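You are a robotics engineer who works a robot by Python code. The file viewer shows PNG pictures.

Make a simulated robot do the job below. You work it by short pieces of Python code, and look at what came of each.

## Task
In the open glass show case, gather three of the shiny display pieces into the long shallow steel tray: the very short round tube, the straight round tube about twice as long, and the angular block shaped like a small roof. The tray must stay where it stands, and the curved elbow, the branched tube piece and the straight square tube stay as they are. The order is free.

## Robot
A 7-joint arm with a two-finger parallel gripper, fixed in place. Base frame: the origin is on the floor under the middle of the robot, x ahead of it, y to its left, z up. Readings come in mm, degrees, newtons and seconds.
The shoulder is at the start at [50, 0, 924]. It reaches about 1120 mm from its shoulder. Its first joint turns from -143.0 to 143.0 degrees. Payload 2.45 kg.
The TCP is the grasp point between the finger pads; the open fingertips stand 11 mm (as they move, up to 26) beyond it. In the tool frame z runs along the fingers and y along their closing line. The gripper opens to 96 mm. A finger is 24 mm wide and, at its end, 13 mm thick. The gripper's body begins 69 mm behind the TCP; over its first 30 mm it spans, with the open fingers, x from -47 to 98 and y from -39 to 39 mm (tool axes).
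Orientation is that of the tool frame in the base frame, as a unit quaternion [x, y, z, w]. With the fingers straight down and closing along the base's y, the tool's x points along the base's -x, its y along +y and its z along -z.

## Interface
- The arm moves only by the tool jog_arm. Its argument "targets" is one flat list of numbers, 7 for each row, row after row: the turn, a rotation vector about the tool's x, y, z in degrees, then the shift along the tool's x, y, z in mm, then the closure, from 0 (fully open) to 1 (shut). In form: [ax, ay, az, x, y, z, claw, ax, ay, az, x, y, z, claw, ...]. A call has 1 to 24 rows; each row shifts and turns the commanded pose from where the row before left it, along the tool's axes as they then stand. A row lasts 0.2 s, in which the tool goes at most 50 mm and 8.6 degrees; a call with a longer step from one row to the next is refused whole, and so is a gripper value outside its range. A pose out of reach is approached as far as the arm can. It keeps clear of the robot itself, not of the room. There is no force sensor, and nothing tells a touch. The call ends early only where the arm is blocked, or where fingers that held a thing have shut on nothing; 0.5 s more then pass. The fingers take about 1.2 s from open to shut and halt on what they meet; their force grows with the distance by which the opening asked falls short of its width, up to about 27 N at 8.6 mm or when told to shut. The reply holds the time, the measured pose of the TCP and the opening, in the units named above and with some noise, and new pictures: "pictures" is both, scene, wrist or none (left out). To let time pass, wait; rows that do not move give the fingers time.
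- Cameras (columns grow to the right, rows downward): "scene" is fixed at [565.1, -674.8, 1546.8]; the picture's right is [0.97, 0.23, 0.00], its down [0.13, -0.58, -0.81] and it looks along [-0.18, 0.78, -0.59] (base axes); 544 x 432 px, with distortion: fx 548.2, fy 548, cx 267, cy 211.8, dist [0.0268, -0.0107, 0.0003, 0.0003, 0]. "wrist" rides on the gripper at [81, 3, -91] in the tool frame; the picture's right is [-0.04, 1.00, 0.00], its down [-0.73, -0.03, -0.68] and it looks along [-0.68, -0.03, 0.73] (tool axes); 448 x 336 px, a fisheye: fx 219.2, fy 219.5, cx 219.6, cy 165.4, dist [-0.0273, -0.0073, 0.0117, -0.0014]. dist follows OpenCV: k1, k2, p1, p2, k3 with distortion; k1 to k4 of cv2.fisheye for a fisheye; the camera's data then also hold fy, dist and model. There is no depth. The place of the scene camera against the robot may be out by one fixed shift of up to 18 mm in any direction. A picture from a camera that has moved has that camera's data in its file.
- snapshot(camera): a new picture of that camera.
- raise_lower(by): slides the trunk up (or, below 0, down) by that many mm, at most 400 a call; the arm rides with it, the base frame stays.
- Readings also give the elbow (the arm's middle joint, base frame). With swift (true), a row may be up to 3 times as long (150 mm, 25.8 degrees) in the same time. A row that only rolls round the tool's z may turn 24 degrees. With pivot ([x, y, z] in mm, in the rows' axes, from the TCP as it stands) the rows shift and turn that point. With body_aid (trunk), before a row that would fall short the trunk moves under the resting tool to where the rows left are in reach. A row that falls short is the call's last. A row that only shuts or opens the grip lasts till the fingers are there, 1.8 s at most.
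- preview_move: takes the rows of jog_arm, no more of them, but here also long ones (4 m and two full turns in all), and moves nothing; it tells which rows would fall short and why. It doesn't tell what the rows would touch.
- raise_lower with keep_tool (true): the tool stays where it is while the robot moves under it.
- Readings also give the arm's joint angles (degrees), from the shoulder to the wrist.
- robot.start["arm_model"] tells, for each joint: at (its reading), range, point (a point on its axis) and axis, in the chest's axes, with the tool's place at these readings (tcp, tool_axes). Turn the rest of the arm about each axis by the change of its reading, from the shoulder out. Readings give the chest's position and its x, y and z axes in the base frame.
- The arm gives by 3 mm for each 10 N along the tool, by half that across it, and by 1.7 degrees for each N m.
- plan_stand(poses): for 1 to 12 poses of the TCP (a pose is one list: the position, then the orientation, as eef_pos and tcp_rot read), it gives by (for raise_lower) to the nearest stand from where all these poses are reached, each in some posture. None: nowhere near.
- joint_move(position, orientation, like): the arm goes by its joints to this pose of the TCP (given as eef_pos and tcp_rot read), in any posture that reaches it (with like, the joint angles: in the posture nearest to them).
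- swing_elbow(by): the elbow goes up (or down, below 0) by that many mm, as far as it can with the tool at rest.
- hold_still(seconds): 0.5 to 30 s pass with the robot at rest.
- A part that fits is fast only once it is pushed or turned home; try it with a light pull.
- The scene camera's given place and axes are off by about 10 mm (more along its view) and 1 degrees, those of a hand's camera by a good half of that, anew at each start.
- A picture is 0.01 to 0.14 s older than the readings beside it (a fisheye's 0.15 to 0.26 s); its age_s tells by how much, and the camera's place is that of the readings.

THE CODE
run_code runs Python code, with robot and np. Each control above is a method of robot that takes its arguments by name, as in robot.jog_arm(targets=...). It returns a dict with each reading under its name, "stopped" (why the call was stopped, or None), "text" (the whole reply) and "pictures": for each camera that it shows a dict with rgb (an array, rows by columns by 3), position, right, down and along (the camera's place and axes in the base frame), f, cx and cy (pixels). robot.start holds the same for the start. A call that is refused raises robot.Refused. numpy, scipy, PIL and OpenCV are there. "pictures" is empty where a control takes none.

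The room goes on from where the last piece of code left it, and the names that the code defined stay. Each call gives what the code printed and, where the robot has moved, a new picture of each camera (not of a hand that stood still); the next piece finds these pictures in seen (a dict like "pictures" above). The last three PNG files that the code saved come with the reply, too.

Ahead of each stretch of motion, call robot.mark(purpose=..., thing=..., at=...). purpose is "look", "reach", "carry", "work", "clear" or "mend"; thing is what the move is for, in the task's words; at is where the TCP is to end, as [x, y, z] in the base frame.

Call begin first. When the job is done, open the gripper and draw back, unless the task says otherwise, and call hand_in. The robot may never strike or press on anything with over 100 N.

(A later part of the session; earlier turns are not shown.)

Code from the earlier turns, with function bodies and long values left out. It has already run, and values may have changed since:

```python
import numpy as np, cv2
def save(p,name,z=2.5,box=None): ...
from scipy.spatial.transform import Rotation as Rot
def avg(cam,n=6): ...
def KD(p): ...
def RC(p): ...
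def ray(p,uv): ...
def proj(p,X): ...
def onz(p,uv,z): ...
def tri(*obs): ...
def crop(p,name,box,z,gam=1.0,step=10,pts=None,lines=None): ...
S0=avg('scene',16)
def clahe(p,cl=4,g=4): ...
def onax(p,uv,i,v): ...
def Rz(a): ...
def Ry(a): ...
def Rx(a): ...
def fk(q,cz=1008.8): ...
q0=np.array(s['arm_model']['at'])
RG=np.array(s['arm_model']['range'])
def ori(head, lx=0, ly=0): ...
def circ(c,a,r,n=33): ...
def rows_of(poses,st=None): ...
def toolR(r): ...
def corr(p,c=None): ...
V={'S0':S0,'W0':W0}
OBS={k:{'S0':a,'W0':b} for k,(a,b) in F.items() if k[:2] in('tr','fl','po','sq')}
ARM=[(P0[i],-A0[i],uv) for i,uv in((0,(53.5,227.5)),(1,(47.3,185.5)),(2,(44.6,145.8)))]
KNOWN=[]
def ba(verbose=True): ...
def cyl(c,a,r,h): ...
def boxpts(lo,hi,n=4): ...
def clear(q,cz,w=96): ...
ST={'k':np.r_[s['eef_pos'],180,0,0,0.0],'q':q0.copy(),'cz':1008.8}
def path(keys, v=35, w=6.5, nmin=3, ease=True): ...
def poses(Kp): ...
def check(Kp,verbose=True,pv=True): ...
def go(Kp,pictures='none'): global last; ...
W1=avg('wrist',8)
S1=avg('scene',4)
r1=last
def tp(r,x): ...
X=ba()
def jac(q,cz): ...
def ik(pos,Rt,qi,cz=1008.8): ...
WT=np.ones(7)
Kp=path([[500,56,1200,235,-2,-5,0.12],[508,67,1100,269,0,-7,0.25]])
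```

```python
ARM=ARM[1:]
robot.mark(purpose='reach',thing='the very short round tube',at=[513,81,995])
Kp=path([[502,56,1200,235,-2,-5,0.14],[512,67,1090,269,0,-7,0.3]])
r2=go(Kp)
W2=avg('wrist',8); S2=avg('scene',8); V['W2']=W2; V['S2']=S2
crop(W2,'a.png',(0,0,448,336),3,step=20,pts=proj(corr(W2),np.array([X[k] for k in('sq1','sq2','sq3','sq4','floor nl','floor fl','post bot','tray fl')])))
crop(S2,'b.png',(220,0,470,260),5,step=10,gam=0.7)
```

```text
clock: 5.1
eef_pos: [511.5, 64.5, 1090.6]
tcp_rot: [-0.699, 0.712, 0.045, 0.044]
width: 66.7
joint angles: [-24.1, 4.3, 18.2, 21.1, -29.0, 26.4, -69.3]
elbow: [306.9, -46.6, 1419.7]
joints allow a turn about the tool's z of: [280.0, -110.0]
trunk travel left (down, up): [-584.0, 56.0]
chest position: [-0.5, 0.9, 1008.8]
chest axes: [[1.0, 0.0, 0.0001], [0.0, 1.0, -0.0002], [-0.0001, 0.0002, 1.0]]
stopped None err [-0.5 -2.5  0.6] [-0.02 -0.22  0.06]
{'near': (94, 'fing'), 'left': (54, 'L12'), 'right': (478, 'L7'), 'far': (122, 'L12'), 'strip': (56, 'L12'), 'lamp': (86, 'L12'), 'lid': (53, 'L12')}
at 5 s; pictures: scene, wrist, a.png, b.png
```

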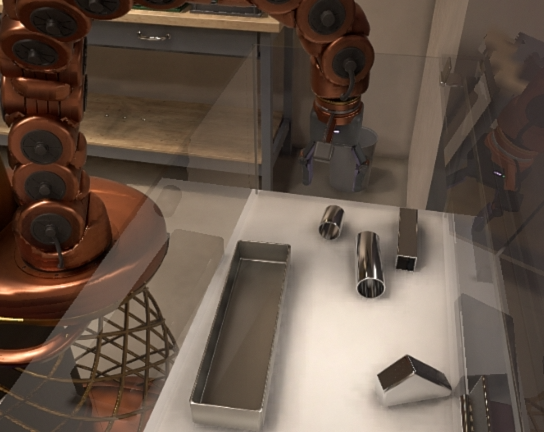

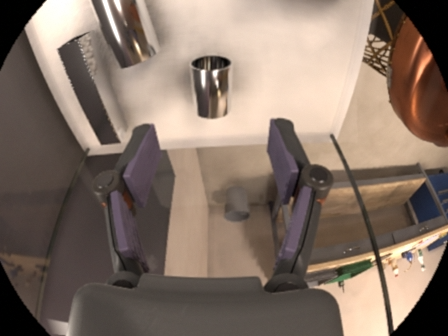

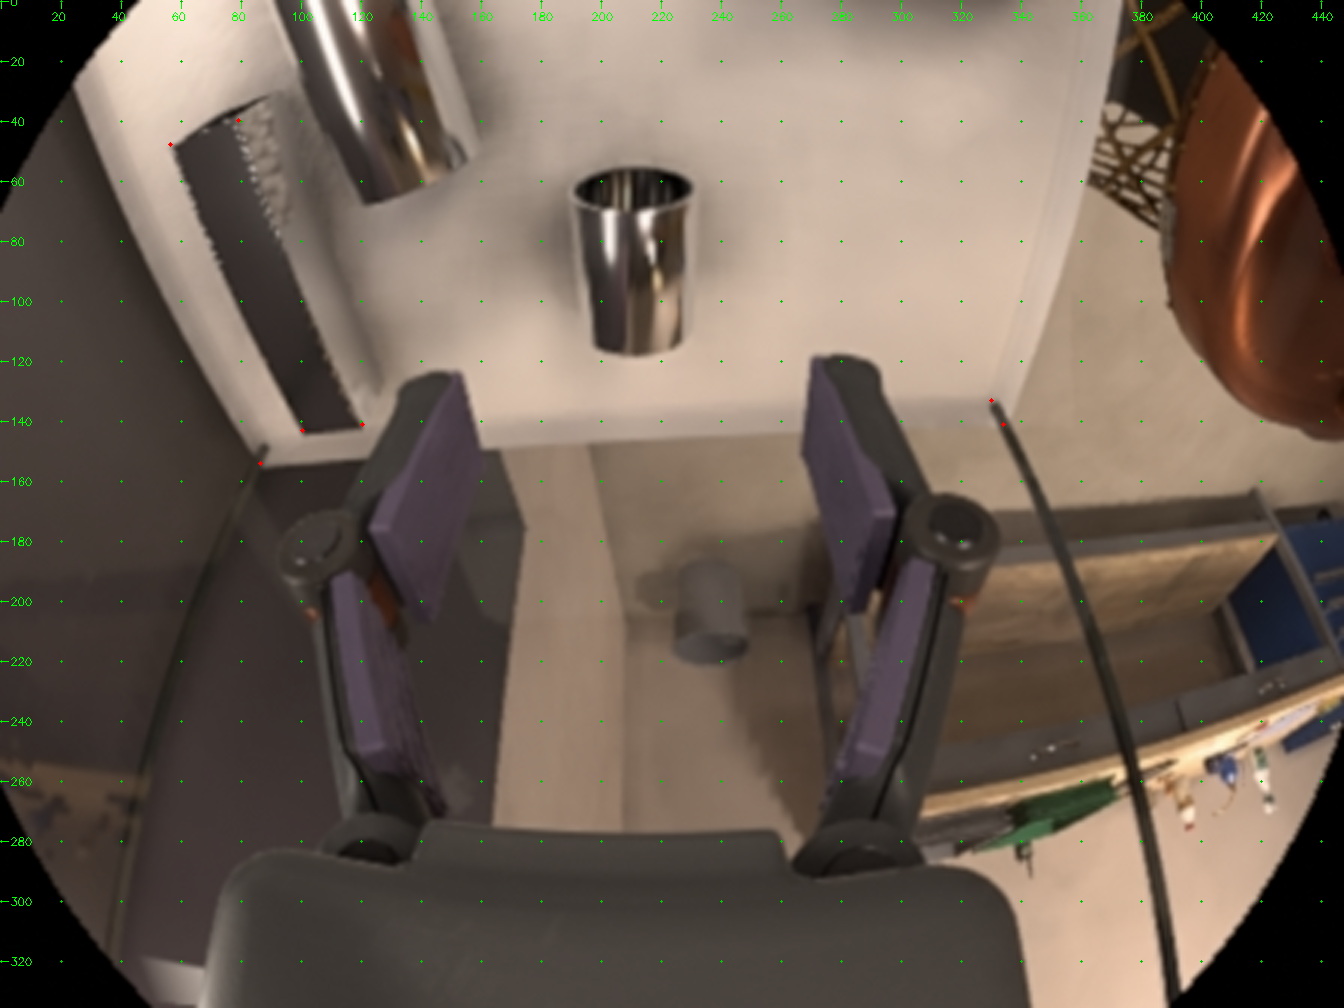

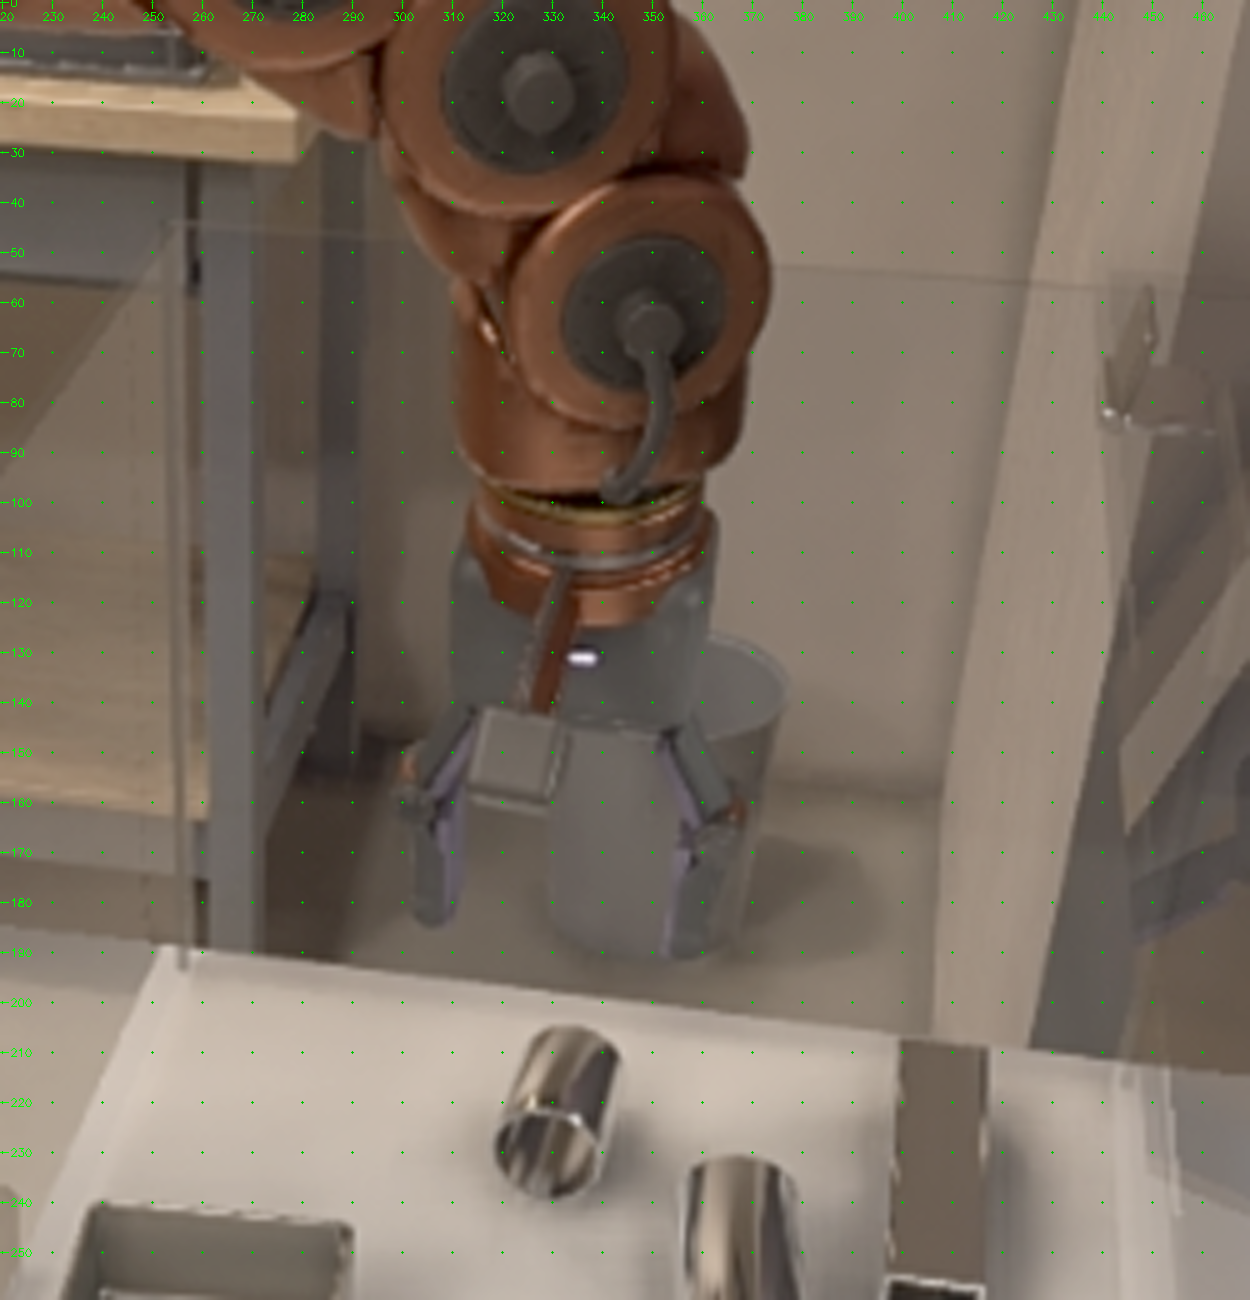

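```python
for k,uv in {'sq1':(79,40),'sq2':(56.7,48.5),'sq3':(120.5,142),'sq4':(100.5,144.3),'floor fl':(86,155.3),'floor nl':(336,141.7),'post bot':(331,134)}.items(): OBS[k]['W2']=uv
OBS['short n']={'S0':(329,230.3),'W2':(210.5,62)}
X=ba()
Sc=corr(S0); W2c=corr(W2)
def intool(r,p):
    q=dict(p); R=toolR(r); q['position']=R.T@(p['position']-np.array(r['eef_pos']))
    for k in('right','down','along'): q[k]=R.T@p[k]
    return q
Wt=intool(r2,W2c); print(Wt['position'])
for uv,y in(((153,123.5),-33.3),((160.5,154),-33.3),((270.5,118.5),33.3),((267.5,150),33.3),((124,174),-36),((297,170),36),((92,185),-50)): print(uv,onax(Wt,uv,1,y),onax(Wt,uv,0,12))
def tubeL(a,b,r):
    a=np.array(a,float);b=np.array(b,float); return [circ(a,b-a,r),circ(b,b-a,r)]
zs=X['short n'][2]
print('short far top',onz(W2c,(212,118),zs+18),onz(Sc,(333.7,204.3),zs+18))
_,_,P2,A2=fk(np.array(r2['joint angles']))
L=[circ(P2[i]-h*A2[i],A2[i],r) for i,h,r in((12,40,33),(11,42,35),(10,44,37))]+[circ(P2[13],A2[13],36)]
crop(corr(S2),'b.png',(220,0,470,260),5,step=10,gam=0.7,lines=L)
crop(W2c,'a.png',(90,0,300,160),6,lines=tubeL(X['short n'],X['short n']+[1.3,53,0],18)+tubeL([591,-70,zs+3],[576.6,43,zs+3],21))
```

```text
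[13.78  6.16 -0.2   0.34 -0.2   0.17  4.15 -1.    9.36 -0.12 -0.26 -0.06
 59.29] 28.402375601028446
tray nl [ 380.4  -24.5 1002.4] [1.2 1.4 1.4] {'S0': [0.3, 0.1], 'W0': [-0.1, -0.4]}
tray fl [ 462.4  -18.6 1002.6] [1.  1.  1.4] {'S0': [0.1, 0.5], 'W0': [0.1, 0.5], 'W1': [0.4, -0.5]}
tray nr [ 404.4 -318.4 1002.2] [1.8 1.6 1.5] {'S0': [0.2, -0.1], 'W0': [-0.7, -0.1]}
tray fr [ 486.5 -312.2 1002.2] [1.7 1.5 1.5] {'S0': [-0.2, -0.1], 'W0': [0.0, 0.5]}
floor nl [349.8 178.9 964.1] [1.1 1.3 1.3] {'S0': [-0.0, -0.2], 'W0': [-0.4, -0.7], 'W2': [-0.7, 0.1]}
floor fl [720.8 180.8 964.1] [1.2 1.3 1.4] {'S0': [-0.1, -0.1], 'W0': [0.3, 0.6], 'W1': [-0.1, 0.0], 'W2': [0.3, -0.5]}
post top [ 361.6  165.1 1250.1] [0.7 0.7 1.1] {'S0': [-1.2, -0.5], 'W0': [0.1, 0.4]}
post bot [362.  164.3 964. ] [1.  1.2 1.3] {'S0': [0.3, -0.2], 'W0': [-0.3, -0.4], 'W2': [-0.1, 0.1]}
sq1 [626.1   6.8 993.4] [0.9 0.8 1.3] {'S0': [0.3, -0.6], 'W0': [-0.8, -0.3], 'W1': [0.1, 0.1], 'W2': [-0.1, -0.0]}
sq2 [654.6   5.8 993.9] [1.  0.9 1.3] {'S0': [-0.2, 0.2], 'W0': [0.4, 0.5], 'W1': [0.4, -0.3], 'W2': [-0.2, -0.1]}
sq3 [625.9 134.5 993.8] [0.9 1.1 1.3] {'S0': [0.6, -0.2], 'W0': [-0.5, 0.2], 'W1': [0.7, -0.5], 'W2': [0.0, -0.2]}
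sq4 [655.  134.6 994. ] [1.  1.1 1.3] {'S0': [-0.0, 0.3], 'W0': [0.0, 0.8], 'W1': [0.6, -0.0], 'W2': [0.2, -0.3]}
top fl [ 709.4  164.8 1250.7] [1.2 1.2 1.1] {'S0': [-0.1, 0.9], 'W0': [0.1, 1.3], 'W1': [0.2, -0.5]}
ridge a [ 641.8 -211.4 1022.2] [1.3 1.4 1.7] {'S0': [-0.1, 0.1], 'W0': [-0.1, 0.6], 'W1': [0.2, -0.2]}
ridge b [ 650.6 -235.3 1022.4] [1.4 1.4 1.8] {'S0': [0.3, -0.1], 'W0': [-0.5, -0.0], 'W1': [0.2, -0.5]}
eave a [ 691.8 -191.2  975.9] [1.4 1.4 1.9] {'S0': [-0.0, 0.0], 'W0': [-0.0, 0.7], 'W1': [0.2, -0.4]}
eave b [ 701.8 -213.3  974.6] [1.4 1.6 2.1] {'S0': [0.3, -0.1], 'W1': [-0.1, -0.6]}
eave c [ 610.5 -225.9  993. ] [1.4 1.4 1.9] {'S0': [0.1, -0.0], 'W1': [-0.0, -0.2]}
eave d [ 620.  -248.3  992.6] [1.5 1.5 2. ] {'S0': [-0.3, 0.1], 'W1': [0.2, 0.7]}
hinge1 [ 652.7   84.8 1280.7] [1.1 1.  1. ] {'S0': [0.4, -0.7], 'W0': [-0.3, -0.1], 'W1': [0.1, -0.6]}
hinge2 [ 652.3   44.8 1281.8] [1.2 1.  1.1] {'S0': [0.2, -0.6], 'W1': [-0.1, -0.6]}
knuck1 [ 645.6   84.1 1257.2] [1.1 1.  1.1] {'S0': [-0.4, 1.0], 'W0': [0.1, 0.1], 'W1': [0.1, 0.9]}
knuck2 [ 644.8   44.2 1258.2] [1.2 1.  1.1] {'S0': [-0.3, 0.7], 'W1': [0.1, 0.7]}
lamp [ 686.6  144.4 1227.8] [2.7 1.2 1.7] {'W0': [-0.0, 0.5], 'W1': [0.0, -0.4]}
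short n [513.8  55.7 983.9] [0.7 1.5 2.6] {'S0': [-0.2, 0.0], 'W2': [-0.1, 0.0]}
[ 74.79   8.26 -85.39]
(153, 123.5) [ 12.2 -33.3  19.5] [ 12.  -33.4  19.9]
(160.5, 154) [-10.2 -33.3  18.8] [ 12.  -22.4  -8.4]
(270.5, 118.5) [13.7 33.3 17.4] [12.  34.  20.3]
(267.5, 150) [-7.5 33.3 16.1] [12.  27.4 -8. ]
(124, 174) [ 13.9 -36.  -23.3] [ 12.  -37.4 -21.3]
(297, 170) [ 16.5  36.  -26.2] [ 12.   38.1 -21.7]
(92, 185) [ 14.6 -50.  -30.5] [ 12.  -52.5 -28.1]
short far top [ 515.96  105.38 1001.91] [ 514.06  106.69 1001.91]
at 5 s; pictures: b.png, a.png
```

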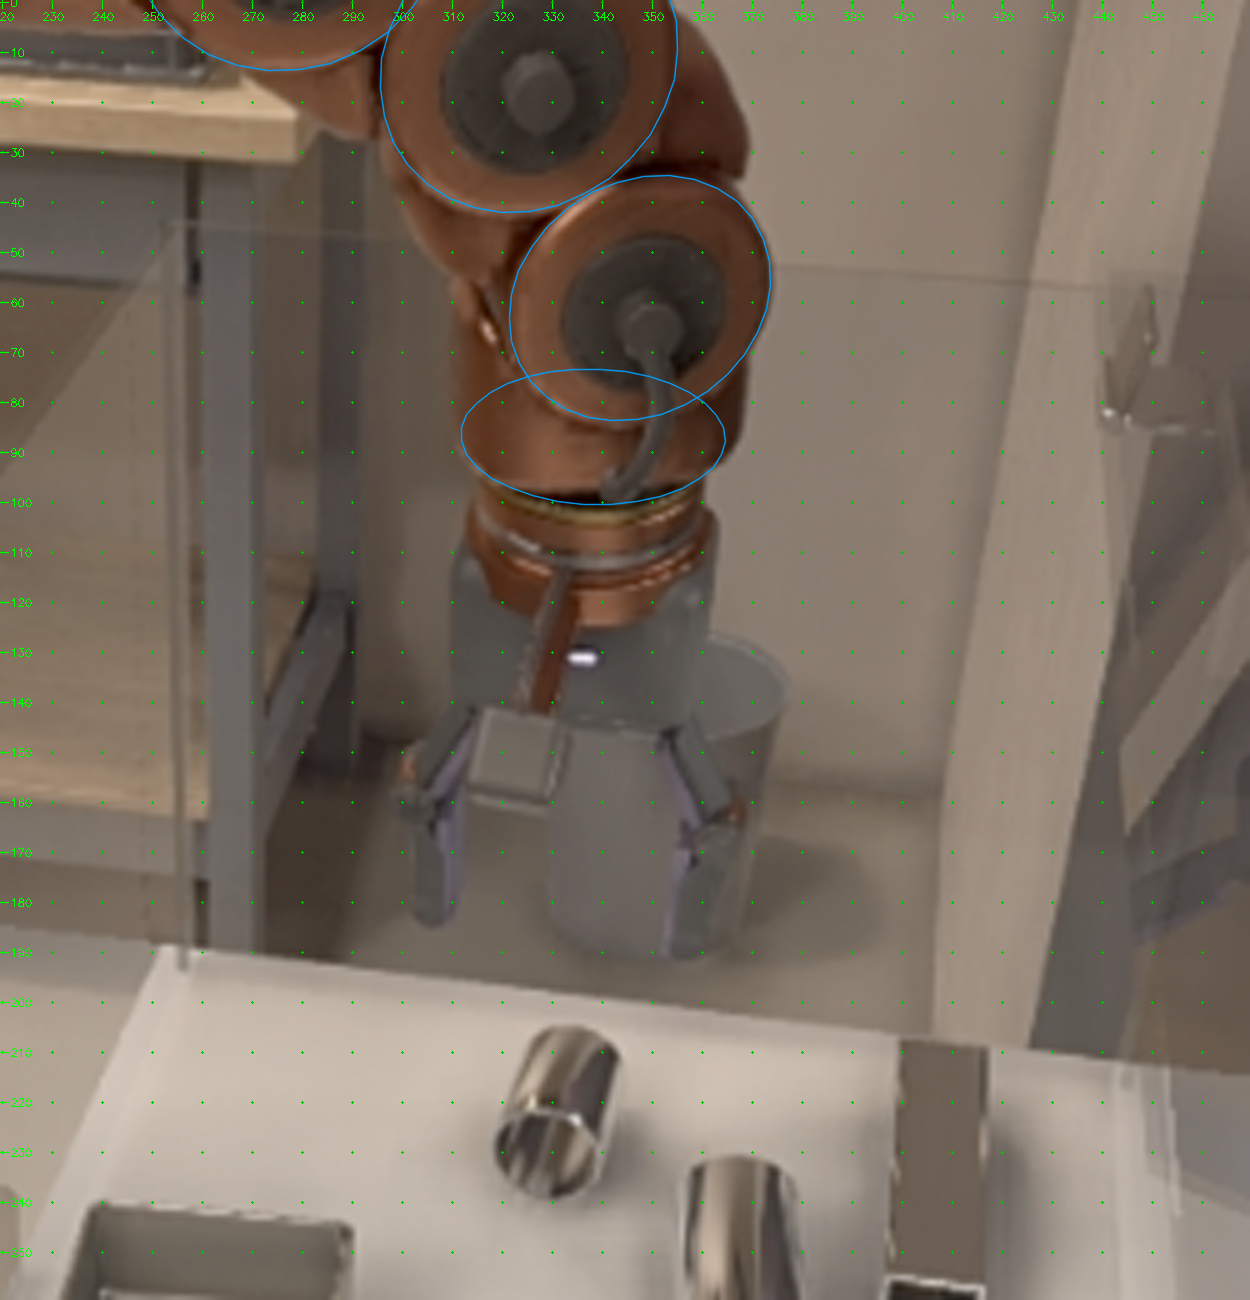

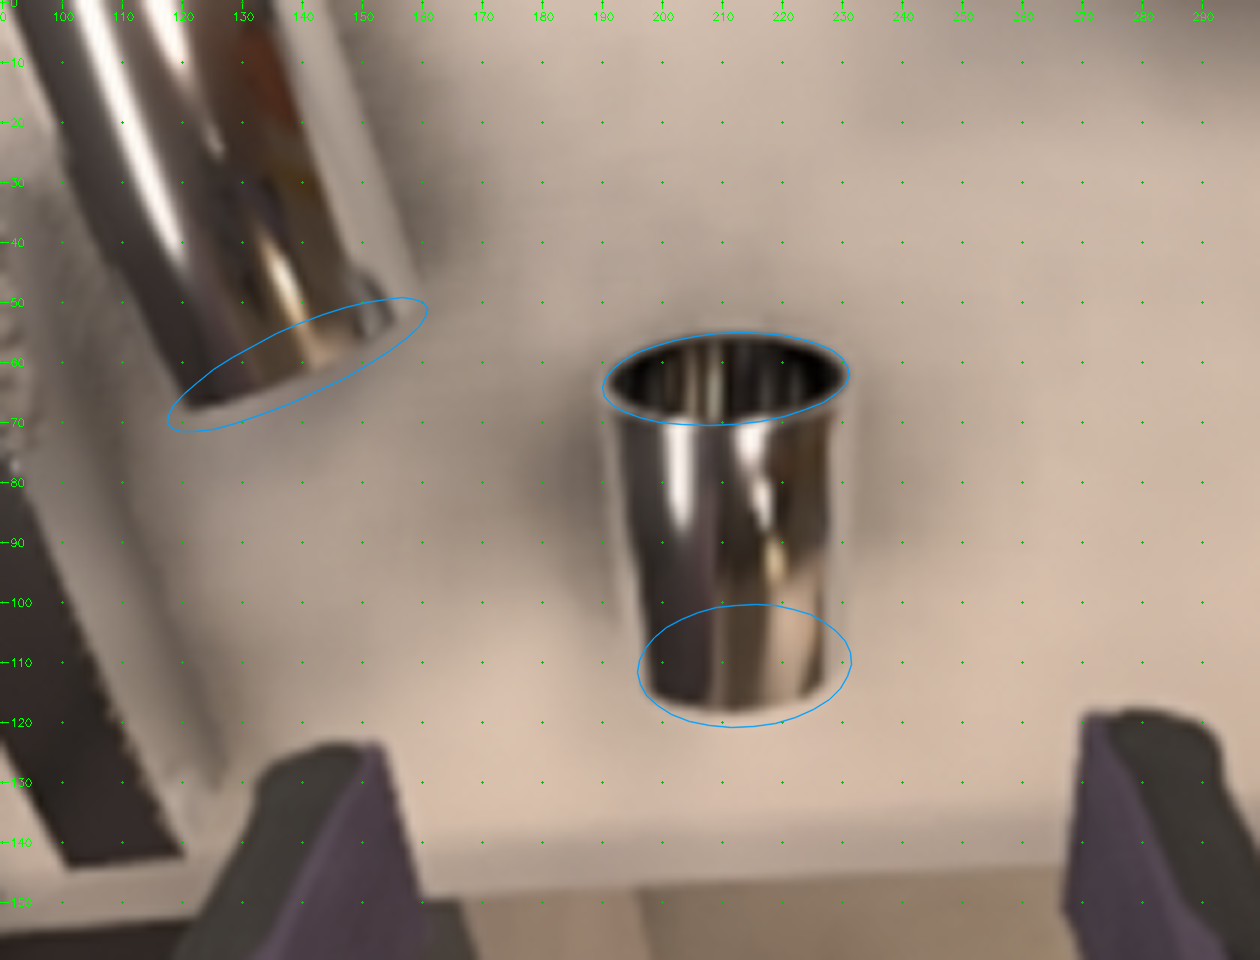

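```python
BOX={'near':([358,-580,964],[365,168,1251]),'left':([358,161,964],[713,168,1251]),'right':([358,-580,964],[713,-565,1251]),'far':([706,-580,964],[713,168,1251]),
'strip':([639,-580,1249],[713,168,1263]),'lamp':([676,-560,1220],[700,146,1252]),'lid':([642,-580,1260],[650,168,1560])}
LD={5:(47,55),6:(45,53),7:(43,51),8:(41,49),10:(37,44),11:(35,42),12:(33,40)}
def cyl(c,a,r,h): return np.vstack([circ(c+t*a,a,r,25) for t in np.linspace(-h,h,7)])
def clear(q,cz,w=96):
    p,R,P,A=fk(q,cz); parts={}
    for i,(r,h) in LD.items():
        parts['L%d'%i]=np.vstack([cyl(P[i],A[i],r,h),cyl(P[i],A[i],8,h+15)])
        d=P[i+1]-P[i]; n=np.linalg.norm(d); parts['K%d'%i]=cyl(P[i]+d/2,d/n,r+8,n/2)
    parts['L9']=cyl(P[9]+A[9]*20,A[9],46,35); parts['L13']=cyl(P[13]+A[13]*10,A[13],40,40)
    parts['body']=p+np.vstack([boxpts([-47,-40,-125],[47,40,-69]),boxpts([40,-22,-125],[100,25,-69])])@R.T
    parts['fing']=p+np.vstack([boxpts([-15,-w/2-21,-69],[15,w/2+21,-14]),boxpts([-12,-w/2-14,-14],[12,w/2+14,11+15*np.sqrt(max(0,1-(w/96)**2))])])@R.T
    out={}
    for b,(lo,hi) in BOX.items():
        out[b]=min((round(float(np.linalg.norm(np.maximum(0,np.maximum(np.array(lo)-x,x-np.array(hi))),axis=1).min())),n) for n,x in parts.items() if not(b=='near' and n=='fing' and p[2]<1200))
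    return out
for uv in((240,258),(286,262.5),(200,402),(193,422),(260,430)): print(uv,onz(Sc,uv,966))
crop(S0,'a.png',(228,232,298,272),16,step=5); crop(S0,'b.png',(182,388,272,432),14,step=5)
def sim(keys,show):
    Kp=path(keys); q=ST['q'].copy(); worst=(999,)
    for k,(p,R,c) in zip(Kp,poses(Kp)):
        q,e=ik(p,R,q,ST['cz']); cl=clear(q,ST['cz'],96*(1-c)); m=min((v[0],b,v[1]) for b,v in cl.items())
        if m<worst: worst=m+(k[:3].round().tolist(),)
    print(show,q.round(0),round(e,1),'end',m,'worst',worst)
for ly in(-7,-3,0):
  for lx in(0,4,8):
    sim([[514.7,81,997,268,0,ly,.6],[500,60,1050,270,2,ly,.6],[425,-56,1050,274.8,lx,ly,.6],[425,-56,999,274.8,lx,ly,.6]],(lx,ly))
```

```text
(240, 258) [382.05 -24.96 966.  ]
(286, 262.5) [456.59 -19.26 966.  ]
(200, 402) [ 405.35 -293.11  966.  ]
(193, 422) [ 406.04 -320.58  966.  ]
(260, 430) [ 485.32 -313.05  966.  ]
(0, -7) [  2.   2.  23.  29. -44.  21. -79.] 0.0 end (0, 'near', 'K10') worst (0, 'near', 'K10', [425.0, -56.0, 999.0])
(4, -7) [ -1.   3.  24.  28. -43.  23. -79.] 0.0 end (10, 'near', 'K10') worst (10, 'near', 'K10', [425.0, -56.0, 999.0])
(8, -7) [ -4.   4.  24.  27. -42.  25. -80.] 0.0 end (22, 'near', 'K10') worst (22, 'near', 'K10', [425.0, -56.0, 999.0])
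(0, -3) [  1.   2.  20.  30. -44.  20. -76.] 0.0 end (1, 'near', 'K11') worst (1, 'near', 'K11', [425.0, -56.0, 999.0])
(4, -3) [ -2.   3.  21.  28. -43.  22. -77.] 0.0 end (13, 'near', 'K10') worst (13, 'near', 'K10', [425.0, -56.0, 999.0])
(8, -3) [ -4.   4.  22.  27. -42.  24. -78.] 0.0 end (26, 'near', 'K10') worst (26, 'near', 'K10', [425.0, -56.0, 999.0])
(0, 0) [ -0.   2.  18.  30. -43.  20. -75.] 0.0 end (1, 'near', 'K11') worst (1, 'near', 'K11', [425.0, -56.0, 999.0])
(4, 0) [ -3.   3.  19.  29. -43.  22. -76.] 0.0 end (14, 'near', 'K10') worst (14, 'near', 'K10', [425.0, -56.0, 999.0])
(8, 0) [ -5.   4.  20.  27. -42.  24. -77.] 0.0 end (26, 'near', 'body') worst (26, 'near', 'body', [425.0, -56.0, 999.0])
at 5 s; pictures: a.png, b.png
```

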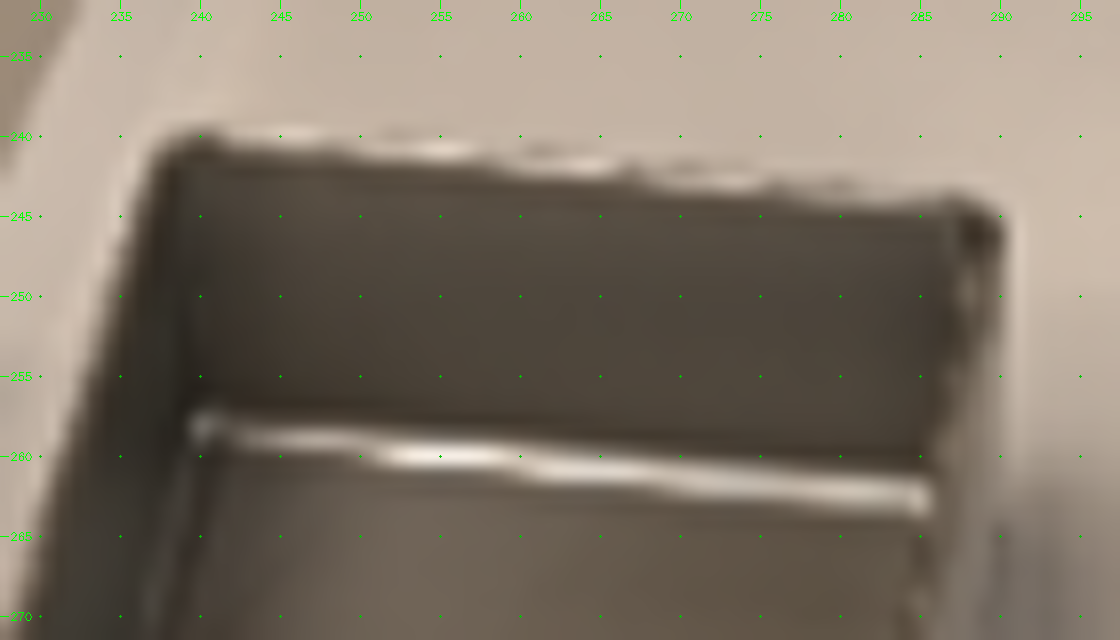

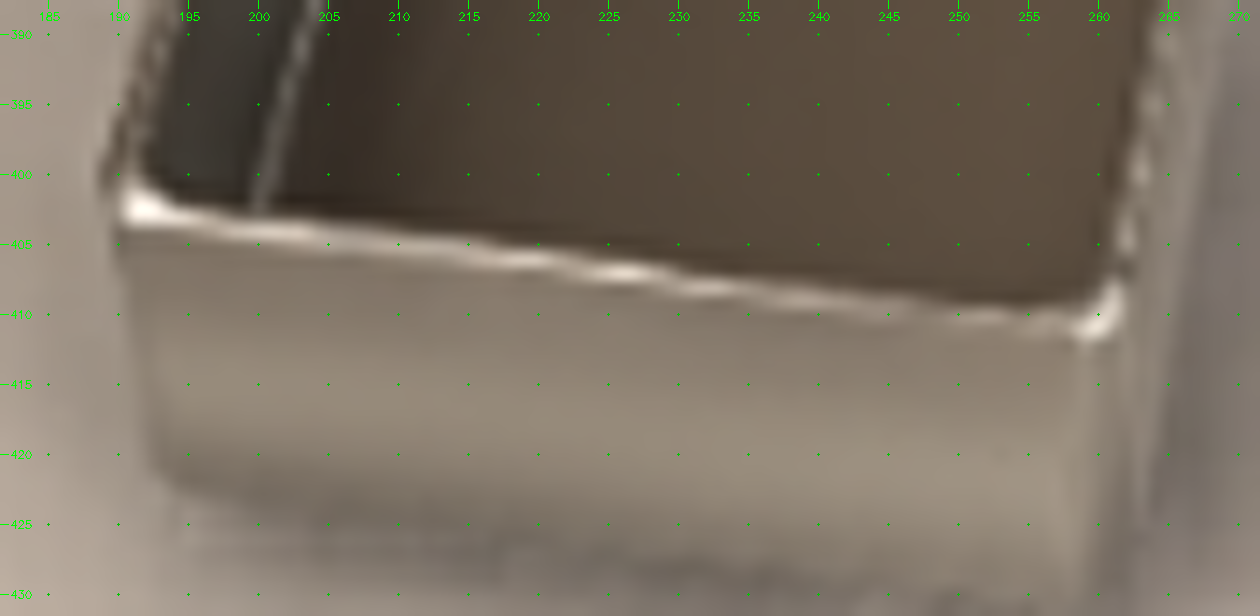

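```python
zr=1002.4
nl=onz(Sc,np.array([(236.3,241.5),(231.0,260),(193.5,388),(190.3,398)]),zr); fr=onz(Sc,np.array([(289,246),(286.8,257),(264.3,390),(262,405)]),zr)
le=onz(Sc,np.array([(245,240.3),(280,243.5)]),zr); re=onz(Sc,np.array([(200,404),(250,409.7)]),zr)
th=np.radians(274.7); ta=np.array([np.cos(th),np.sin(th),0]); tn=np.array([-np.sin(th),np.cos(th),0])
print(nl@tn,fr@tn,le@ta,re@ta)
def cw(w): return float(1-(w+0.6)/96.2)
def grip(c):
    k=ST['k'].copy(); k[6]=c; return k[None]
Kp=path([[514.3,78,1035,268,0,-3.5,cw(60)],[514.7,80.3,997,268,0,-3,cw(58)]],v=25); check(Kp,pv=False)
go(Kp)
Wa=avg('wrist',3); crop(corr(Wa),'b.png',(80,40,360,260),4,lines=tubeL([513.8,55.7,983],[515.7,106,983],18))
r3=go(grip(1.0))
W3=avg('wrist',5); S3=avg('scene',5)
crop(corr(W3),'a.png',(80,40,360,260),4,lines=tubeL([513.8,55.7,983],[515.7,106,983],18))
crop(corr(S3),'c.png',(280,160,400,270),8)
```

```text
[374.65 375.14 376.77 376.56] [457.84 457.5  459.08 459.48] [54.53 54.66] [352.24 351.42]
[ 512.4   69.  1082.6  268.8   -0.    -6.3    0.3] [-24.   5.  18.  21. -29.  26. -68.] 0.0 [('left', (52, 'body')), ('strip', (85, 'L12'))]
[ 513.3   72.9 1066.9  268.4   -0.    -5.     0.3] [-24.   5.  17.  22. -29.  25. -67.] 0.0 [('left', (46, 'body')), ('strip', (81, 'L12'))]
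[ 514.1   77.  1044.   268.    -0.    -3.8    0.4] [-23.   6.  16.  23. -29.  24. -65.] 0.0 [('left', (40, 'body')), ('strip', (79, 'L12'))]
[ 514.5   79.2 1020.9  268.     0.    -3.2    0.4] [-22.   6.  16.  24. -30.  22. -64.] 0.0 [('left', (37, 'body')), ('near', (73, 'K8'))]
[ 514.7   80.1 1004.7  268.     0.    -3.     0.4] [-22.   6.  16.  24. -30.  21. -64.] 0.0 [('left', (36, 'body')), ('near', (64, 'K8'))]
[514.7  80.3 997.  268.    0.   -3.    0.4] [-21.   7.  16.  24. -30.  21. -64.] 0.0 [('left', (36, 'body')), ('near', (60, 'K8'))]
clock: 6.8
eef_pos: [513.0, 80.4, 998.9]
tcp_rot: [-0.693, 0.72, 0.018, 0.016]
width: 57.6
joint angles: [-21.0, 6.5, 15.4, 24.5, -29.8, 20.8, -63.6]
elbow: [340.9, -18.8, 1385.7]
joints allow a turn about the tool's z of: [280.0, -120.0]
trunk travel left (down, up): [-584.0, 56.0]
chest position: [-0.4, 0.9, 1008.8]
chest axes: [[1.0, 0.0, 0.0], [0.0, 1.0, -0.0003], [0.0, 0.0003, 1.0]]
stopped None err [-1.7  0.1  1.9] [-0.1   0.24  0.19]
{'near': (61, 'L9'), 'left': (36, 'body'), 'right': (493, 'L7'), 'far': (143, 'fing'), 'strip': (86, 'L12'), 'lamp': (117, 'L12'), 'lid': (93, 'L12')}
clock: 8.0
eef_pos: [513.1, 80.5, 999.0]
tcp_rot: [-0.693, 0.72, 0.018, 0.016]
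width: 37.7
joint angles: [-21.0, 6.5, 15.4, 24.5, -29.8, 20.7, -63.6]
elbow: [340.8, -14.3, 1385.2]
joints allow a turn about the tool's z of: [280.0, -120.0]
trunk travel left (down, up): [-584.0, 56.0]
chest position: [-0.4, 0.9, 1008.8]
chest axes: [[1.0, 0.0, 0.0], [0.0, 1.0, -0.0003], [0.0, 0.0003, 1.0]]
stopped None err [-1.6  0.2  2. ] [-0.1   0.24  0.19]
{'near': (61, 'L9'), 'left': (36, 'body'), 'right': (493, 'L7'), 'far': (147, 'L12'), 'strip': (86, 'L12'), 'lamp': (117, 'L12'), 'lid': (92, 'L12')}
at 8 s; pictures: scene, wrist, b.png, a.png, c.png
```

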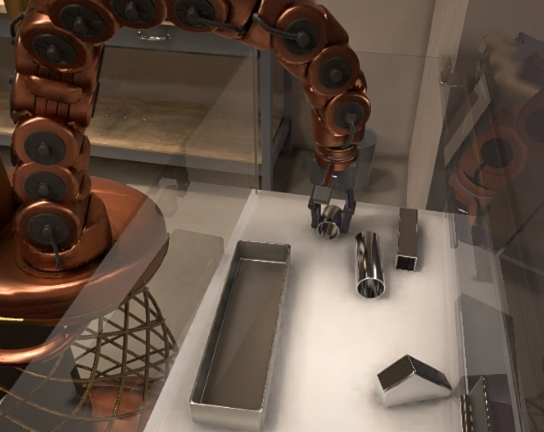

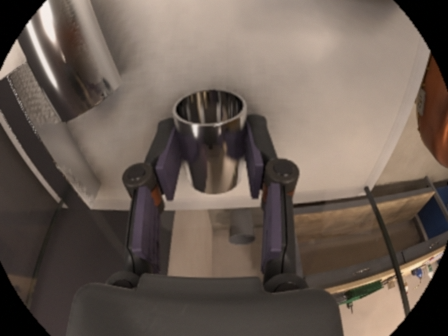

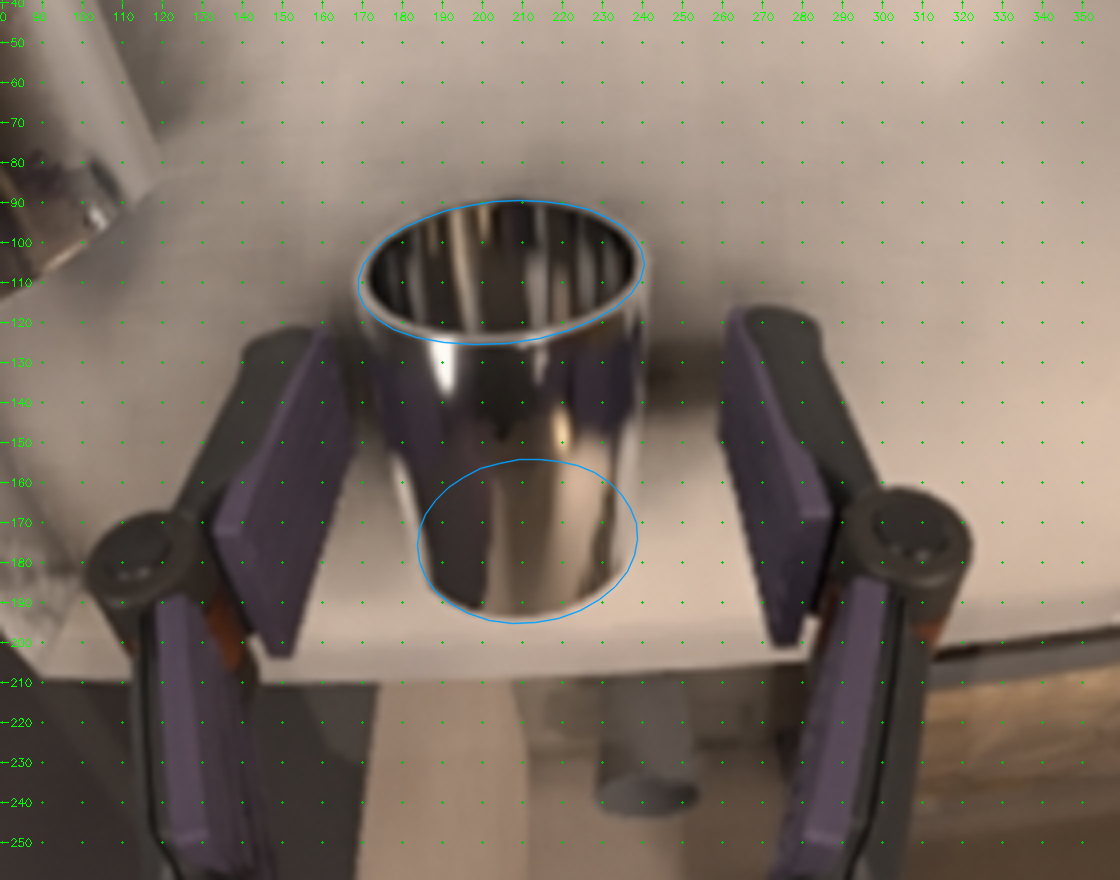

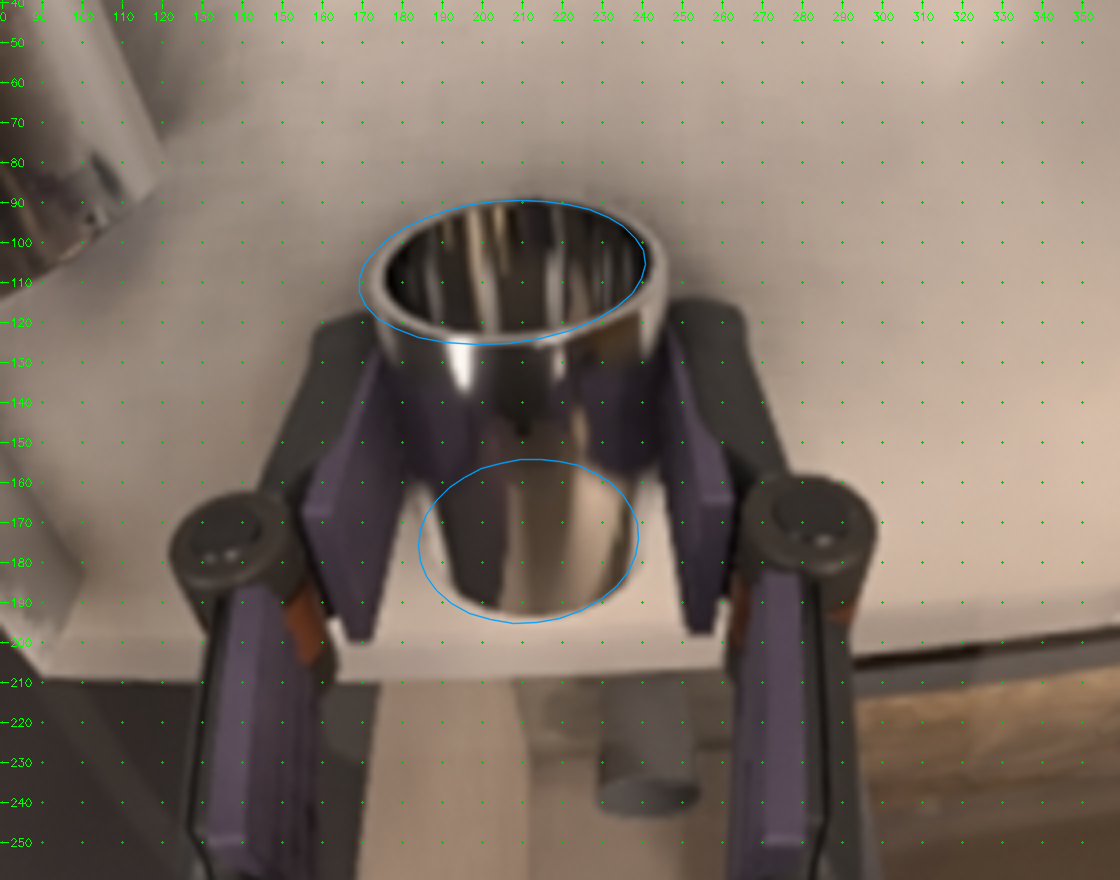

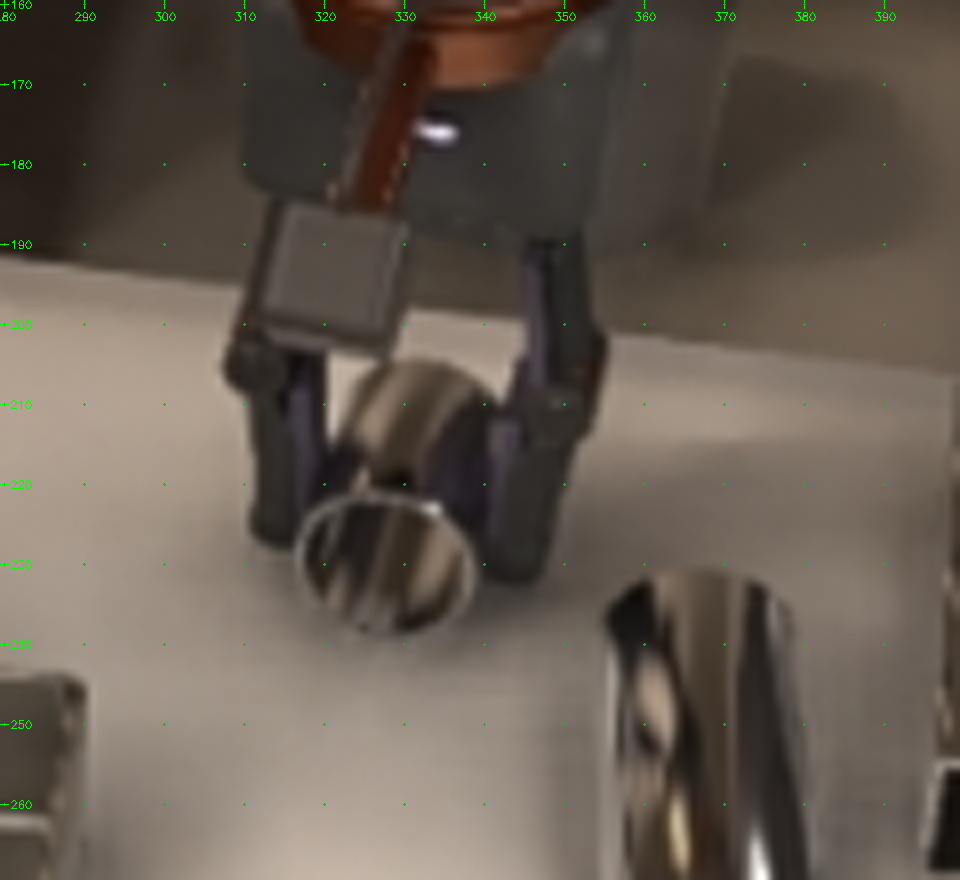

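```python
def tray(a,n=0,z=0): return a*ta+(416.3+(a-70)*1.7/270+n)*tn+[0,0,z]
def rim(hw=41.35,z=1002.4,a0=54.6,a1=351.8):
    c=[tray(a0,-hw,z),tray(a0,hw,z),tray(a1,hw,z),tray(a1,-hw,z),tray(a0,-hw,z)]
    return [np.linspace(c[i],c[i+1],25) for i in range(4)]
hold=toolR(r3).T@(np.array([512.6,80.5,983])-r3['eef_pos']); print(hold)
o=[275,6,-3]; T1=tray(90,0,985.3)-ori(*o)@hold; print(T1)
robot.mark(purpose='carry',thing='the very short round tube',at=T1.round().tolist())
Kp=path([[511,74,1035,269,0.5,-3,1],[470,10,1066,272,4,-3,1],[T1[0],T1[1],1047,*o,1]],v=32); check(Kp)
r4=go(Kp)
W4=avg('wrist',6); S4=avg('scene',6)
crop(corr(W4),'a.png',(80,0,360,240),4,lines=rim()); crop(corr(S4),'b.png',(130,0,370,320),4,lines=rim(),gam=0.75,step=20)
```

```text
[ 0.79  0.44 15.98]
[ 424.44  -55.59 1001.18]
[ 514.5   79.9 1006.6  268.2    0.    -3.     1. ] [-21.   6.  16.  24. -30.  21. -64.] 0.0 [('left', (37, 'body')), ('near', (65, 'K8'))]
[ 512.6   76.7 1026.7  268.7    0.3   -3.     1. ] [-22.   6.  16.  23. -30.  23. -65.] 0.0 [('left', (40, 'body')), ('near', (77, 'K8'))]
[ 503.1   61.3 1048.6  269.8    1.3   -3.     1. ] [-22.   5.  17.  23. -30.  24. -68.] 0.0 [('left', (56, 'body')), ('strip', (86, 'L12'))]
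[ 488.7   38.7 1060.1  270.8    2.6   -3.     1. ] [-20.   4.  18.  23. -32.  26. -70.] 0.0 [('left', (78, 'body')), ('near', (86, 'body'))]
[ 473.1   14.7 1065.8  271.8    3.8   -3.     1. ] [-18.   3.  19.  23. -33.  26. -72.] 0.0 [('near', (71, 'body')), ('left', (102, 'body'))]
[ 456.8   -9.5 1064.7  272.9    4.7   -3.     1. ] [-15.   3.  20.  24. -36.  27. -75.] 0.0 [('near', (56, 'body')), ('strip', (121, 'L12'))]
[ 440.5  -33.  1058.7  274.     5.5   -3.     1. ] [-11.   2.  21.  25. -38.  27. -77.] 0.0 [('near', (39, 'body')), ('strip', (135, 'L12'))]
[ 429.5  -48.6 1051.3  274.7    5.9   -3.     1. ] [ -8.   2.  21.  26. -40.  27. -78.] 0.0 [('near', (28, 'body')), ('strip', (145, 'L12'))]
[ 424.4  -55.6 1047.   275.     6.    -3.     1. ] [ -7.   2.  22.  26. -41.  27. -79.] 0.0 [('near', (23, 'body')), ('strip', (150, 'L12'))]
every row is in reach
clock: 10.2
eef_pos: [424.7, -54.3, 1046.9]
tcp_rot: [0.734, -0.676, -0.056, 0.016]
width: 37.7
joint angles: [-7.5, 1.8, 22.4, 25.9, -41.8, 26.6, -78.5]
elbow: [255.8, -134.1, 1403.6]
joints allow a turn about the tool's z of: [310.0, -100.0]
trunk travel left (down, up): [-584.0, 56.0]
chest position: [-0.4, 0.9, 1008.8]
chest axes: [[1.0, 0.0001, 0.0], [-0.0001, 1.0, -0.0002], [0.0, 0.0002, 1.0]]
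stopped None err [ 0.26  1.29 -0.1 ] [0.03 0.01 0.13]
{'near': (24, 'body'), 'left': (169, 'body'), 'right': (402, 'body'), 'far': (216, 'L12'), 'strip': (149, 'L12'), 'lamp': (186, 'L12'), 'lid': (152, 'L12')}
at 10 s; pictures: scene, wrist, a.png, b.png
```

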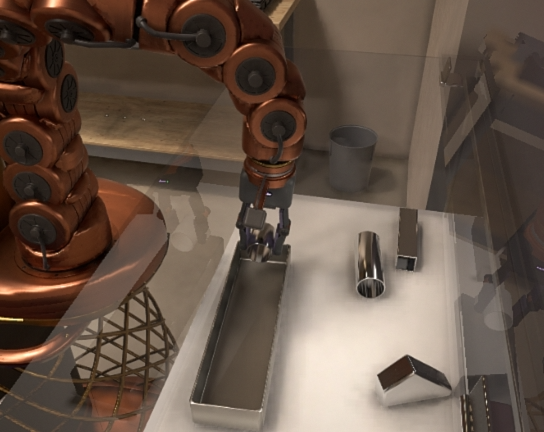

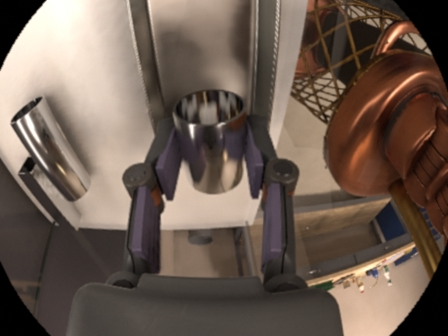

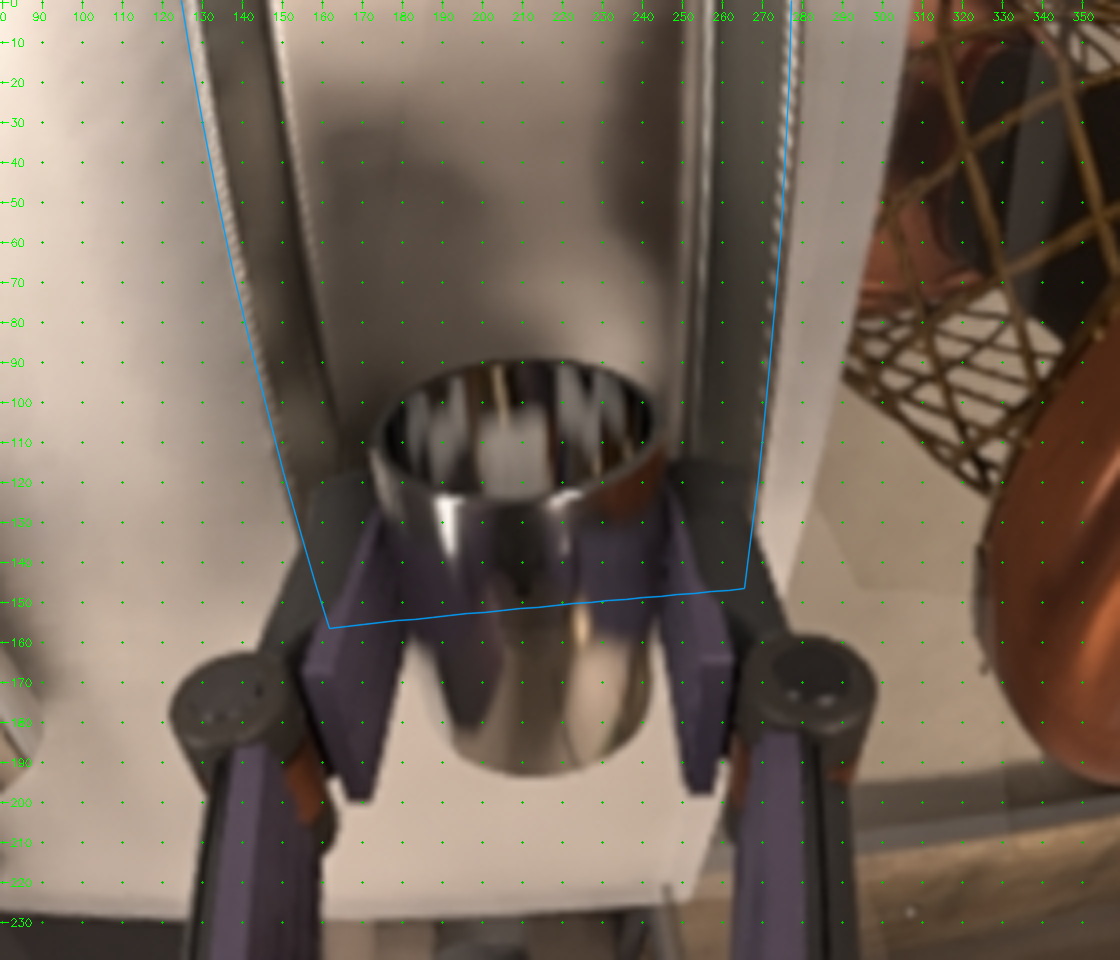

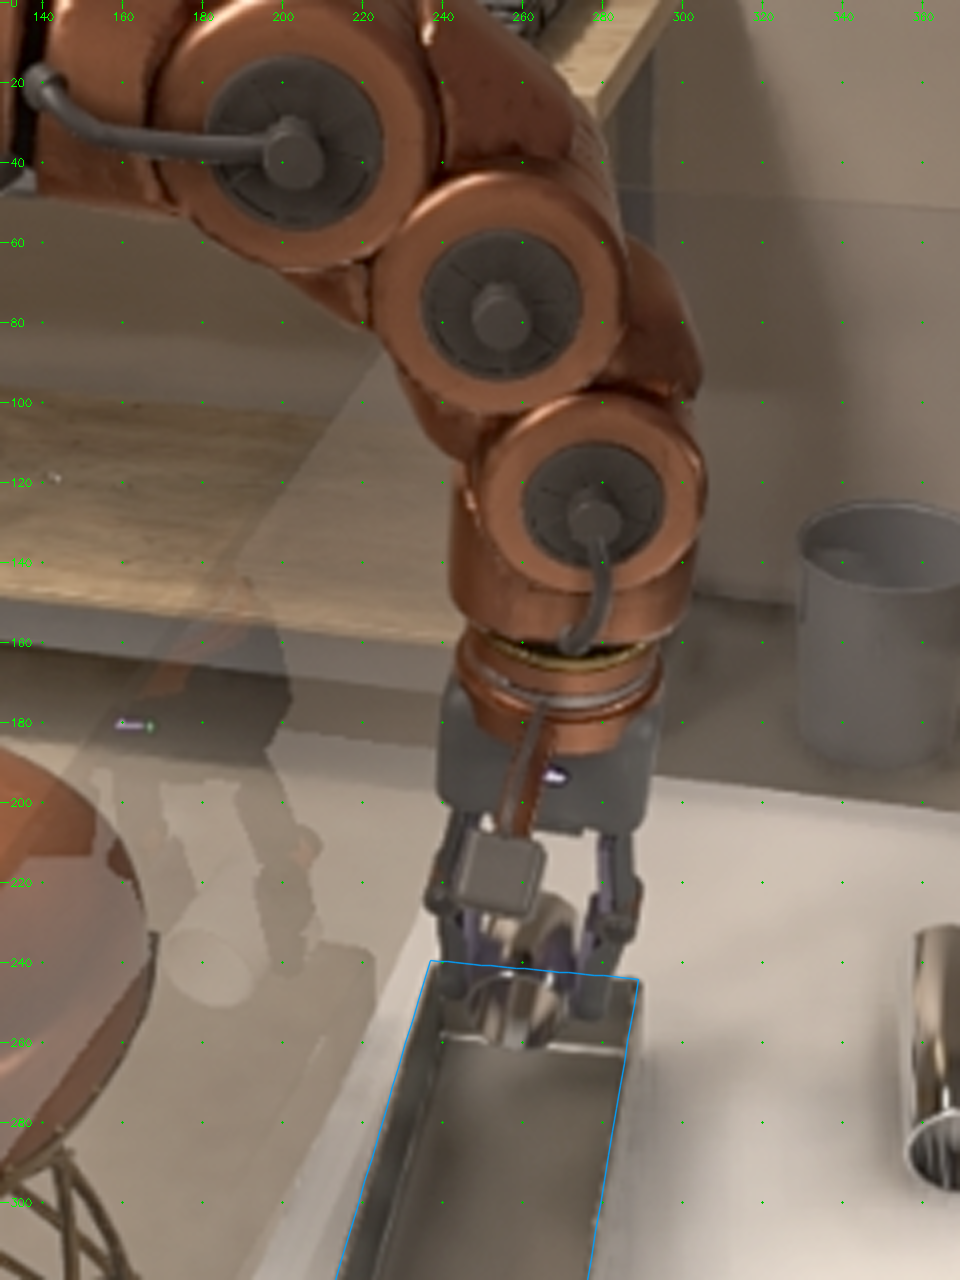

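```python
T1=tray(90.5,-1.1,985.3)-ori(*o)@hold
Kp=path([[*T1,*o,1]],v=14); check(Kp,pv=False)
r5=go(Kp)
W5=avg('wrist',6); S5=avg('scene',6)
def heldL(r,h=hold,Lh=25.3,rad=18,pitch=-3):
    ax=toolR(r)@(ori(270,0,pitch).T@[0,-1,0]); c=tp(r,h); return tubeL(c-ax*Lh,c+ax*Lh,rad)
crop(corr(W4),'c.png',(120,60,300,220),6,lines=heldL(r4))
crop(corr(W5),'a.png',(120,60,300,220),6,lines=rim()+heldL(r5)); crop(corr(S5),'b.png',(200,190,320,310),8,gam=0.75)
```

```text
[ 424.4  -55.6 1043.3  275.     6.    -3.     1. ] [ -7.   2.  22.  26. -42.  26. -78.] 0.0 [('near', (23, 'body')), ('strip', (150, 'L12'))]
[ 424.2  -55.7 1035.4  275.     6.    -3.     1. ] [ -6.   2.  22.  26. -42.  26. -78.] 0.0 [('near', (23, 'body')), ('strip', (150, 'L12'))]
[ 423.9  -55.9 1024.1  275.     6.    -3.     1. ] [ -5.   2.  22.  27. -43.  25. -78.] 0.0 [('near', (23, 'body')), ('strip', (151, 'L12'))]
[ 423.7  -56.  1012.8  275.     6.    -3.     1. ] [ -5.   3.  22.  27. -43.  24. -78.] 0.0 [('near', (22, 'body')), ('strip', (152, 'L12'))]
[ 423.5  -56.1 1004.9  275.     6.    -3.     1. ] [ -4.   3.  22.  28. -44.  24. -77.] 0.0 [('near', (21, 'K10')), ('strip', (153, 'L12'))]
[ 423.4  -56.2 1001.2  275.     6.    -3.     1. ] [ -4.   3.  22.  28. -44.  24. -77.] 0.0 [('near', (19, 'K10')), ('strip', (154, 'K11'))]
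clock: 11.7
eef_pos: [423.5, -56.5, 1003.1]
tcp_rot: [0.735, -0.676, -0.056, 0.016]
width: 37.7
joint angles: [-3.6, 3.0, 22.0, 27.8, -43.4, 23.7, -77.3]
elbow: [265.9, -137.4, 1382.4]
joints allow a turn about the tool's z of: [310.0, -100.0]
trunk travel left (down, up): [-584.0, 56.0]
chest position: [-0.5, 1.0, 1008.9]
chest axes: [[1.0, 0.0, 0.0001], [0.0, 1.0, -0.0003], [-0.0001, 0.0003, 1.0]]
stopped None err [ 0.11 -0.32  1.92] [0.03 0.01 0.05]
{'near': (19, 'K10'), 'left': (169, 'body'), 'right': (395, 'L8'), 'far': (218, 'L12'), 'strip': (155, 'K11'), 'lamp': (188, 'L12'), 'lid': (160, 'K11')}
at 12 s; pictures: scene, wrist, c.png, a.png, b.png
```

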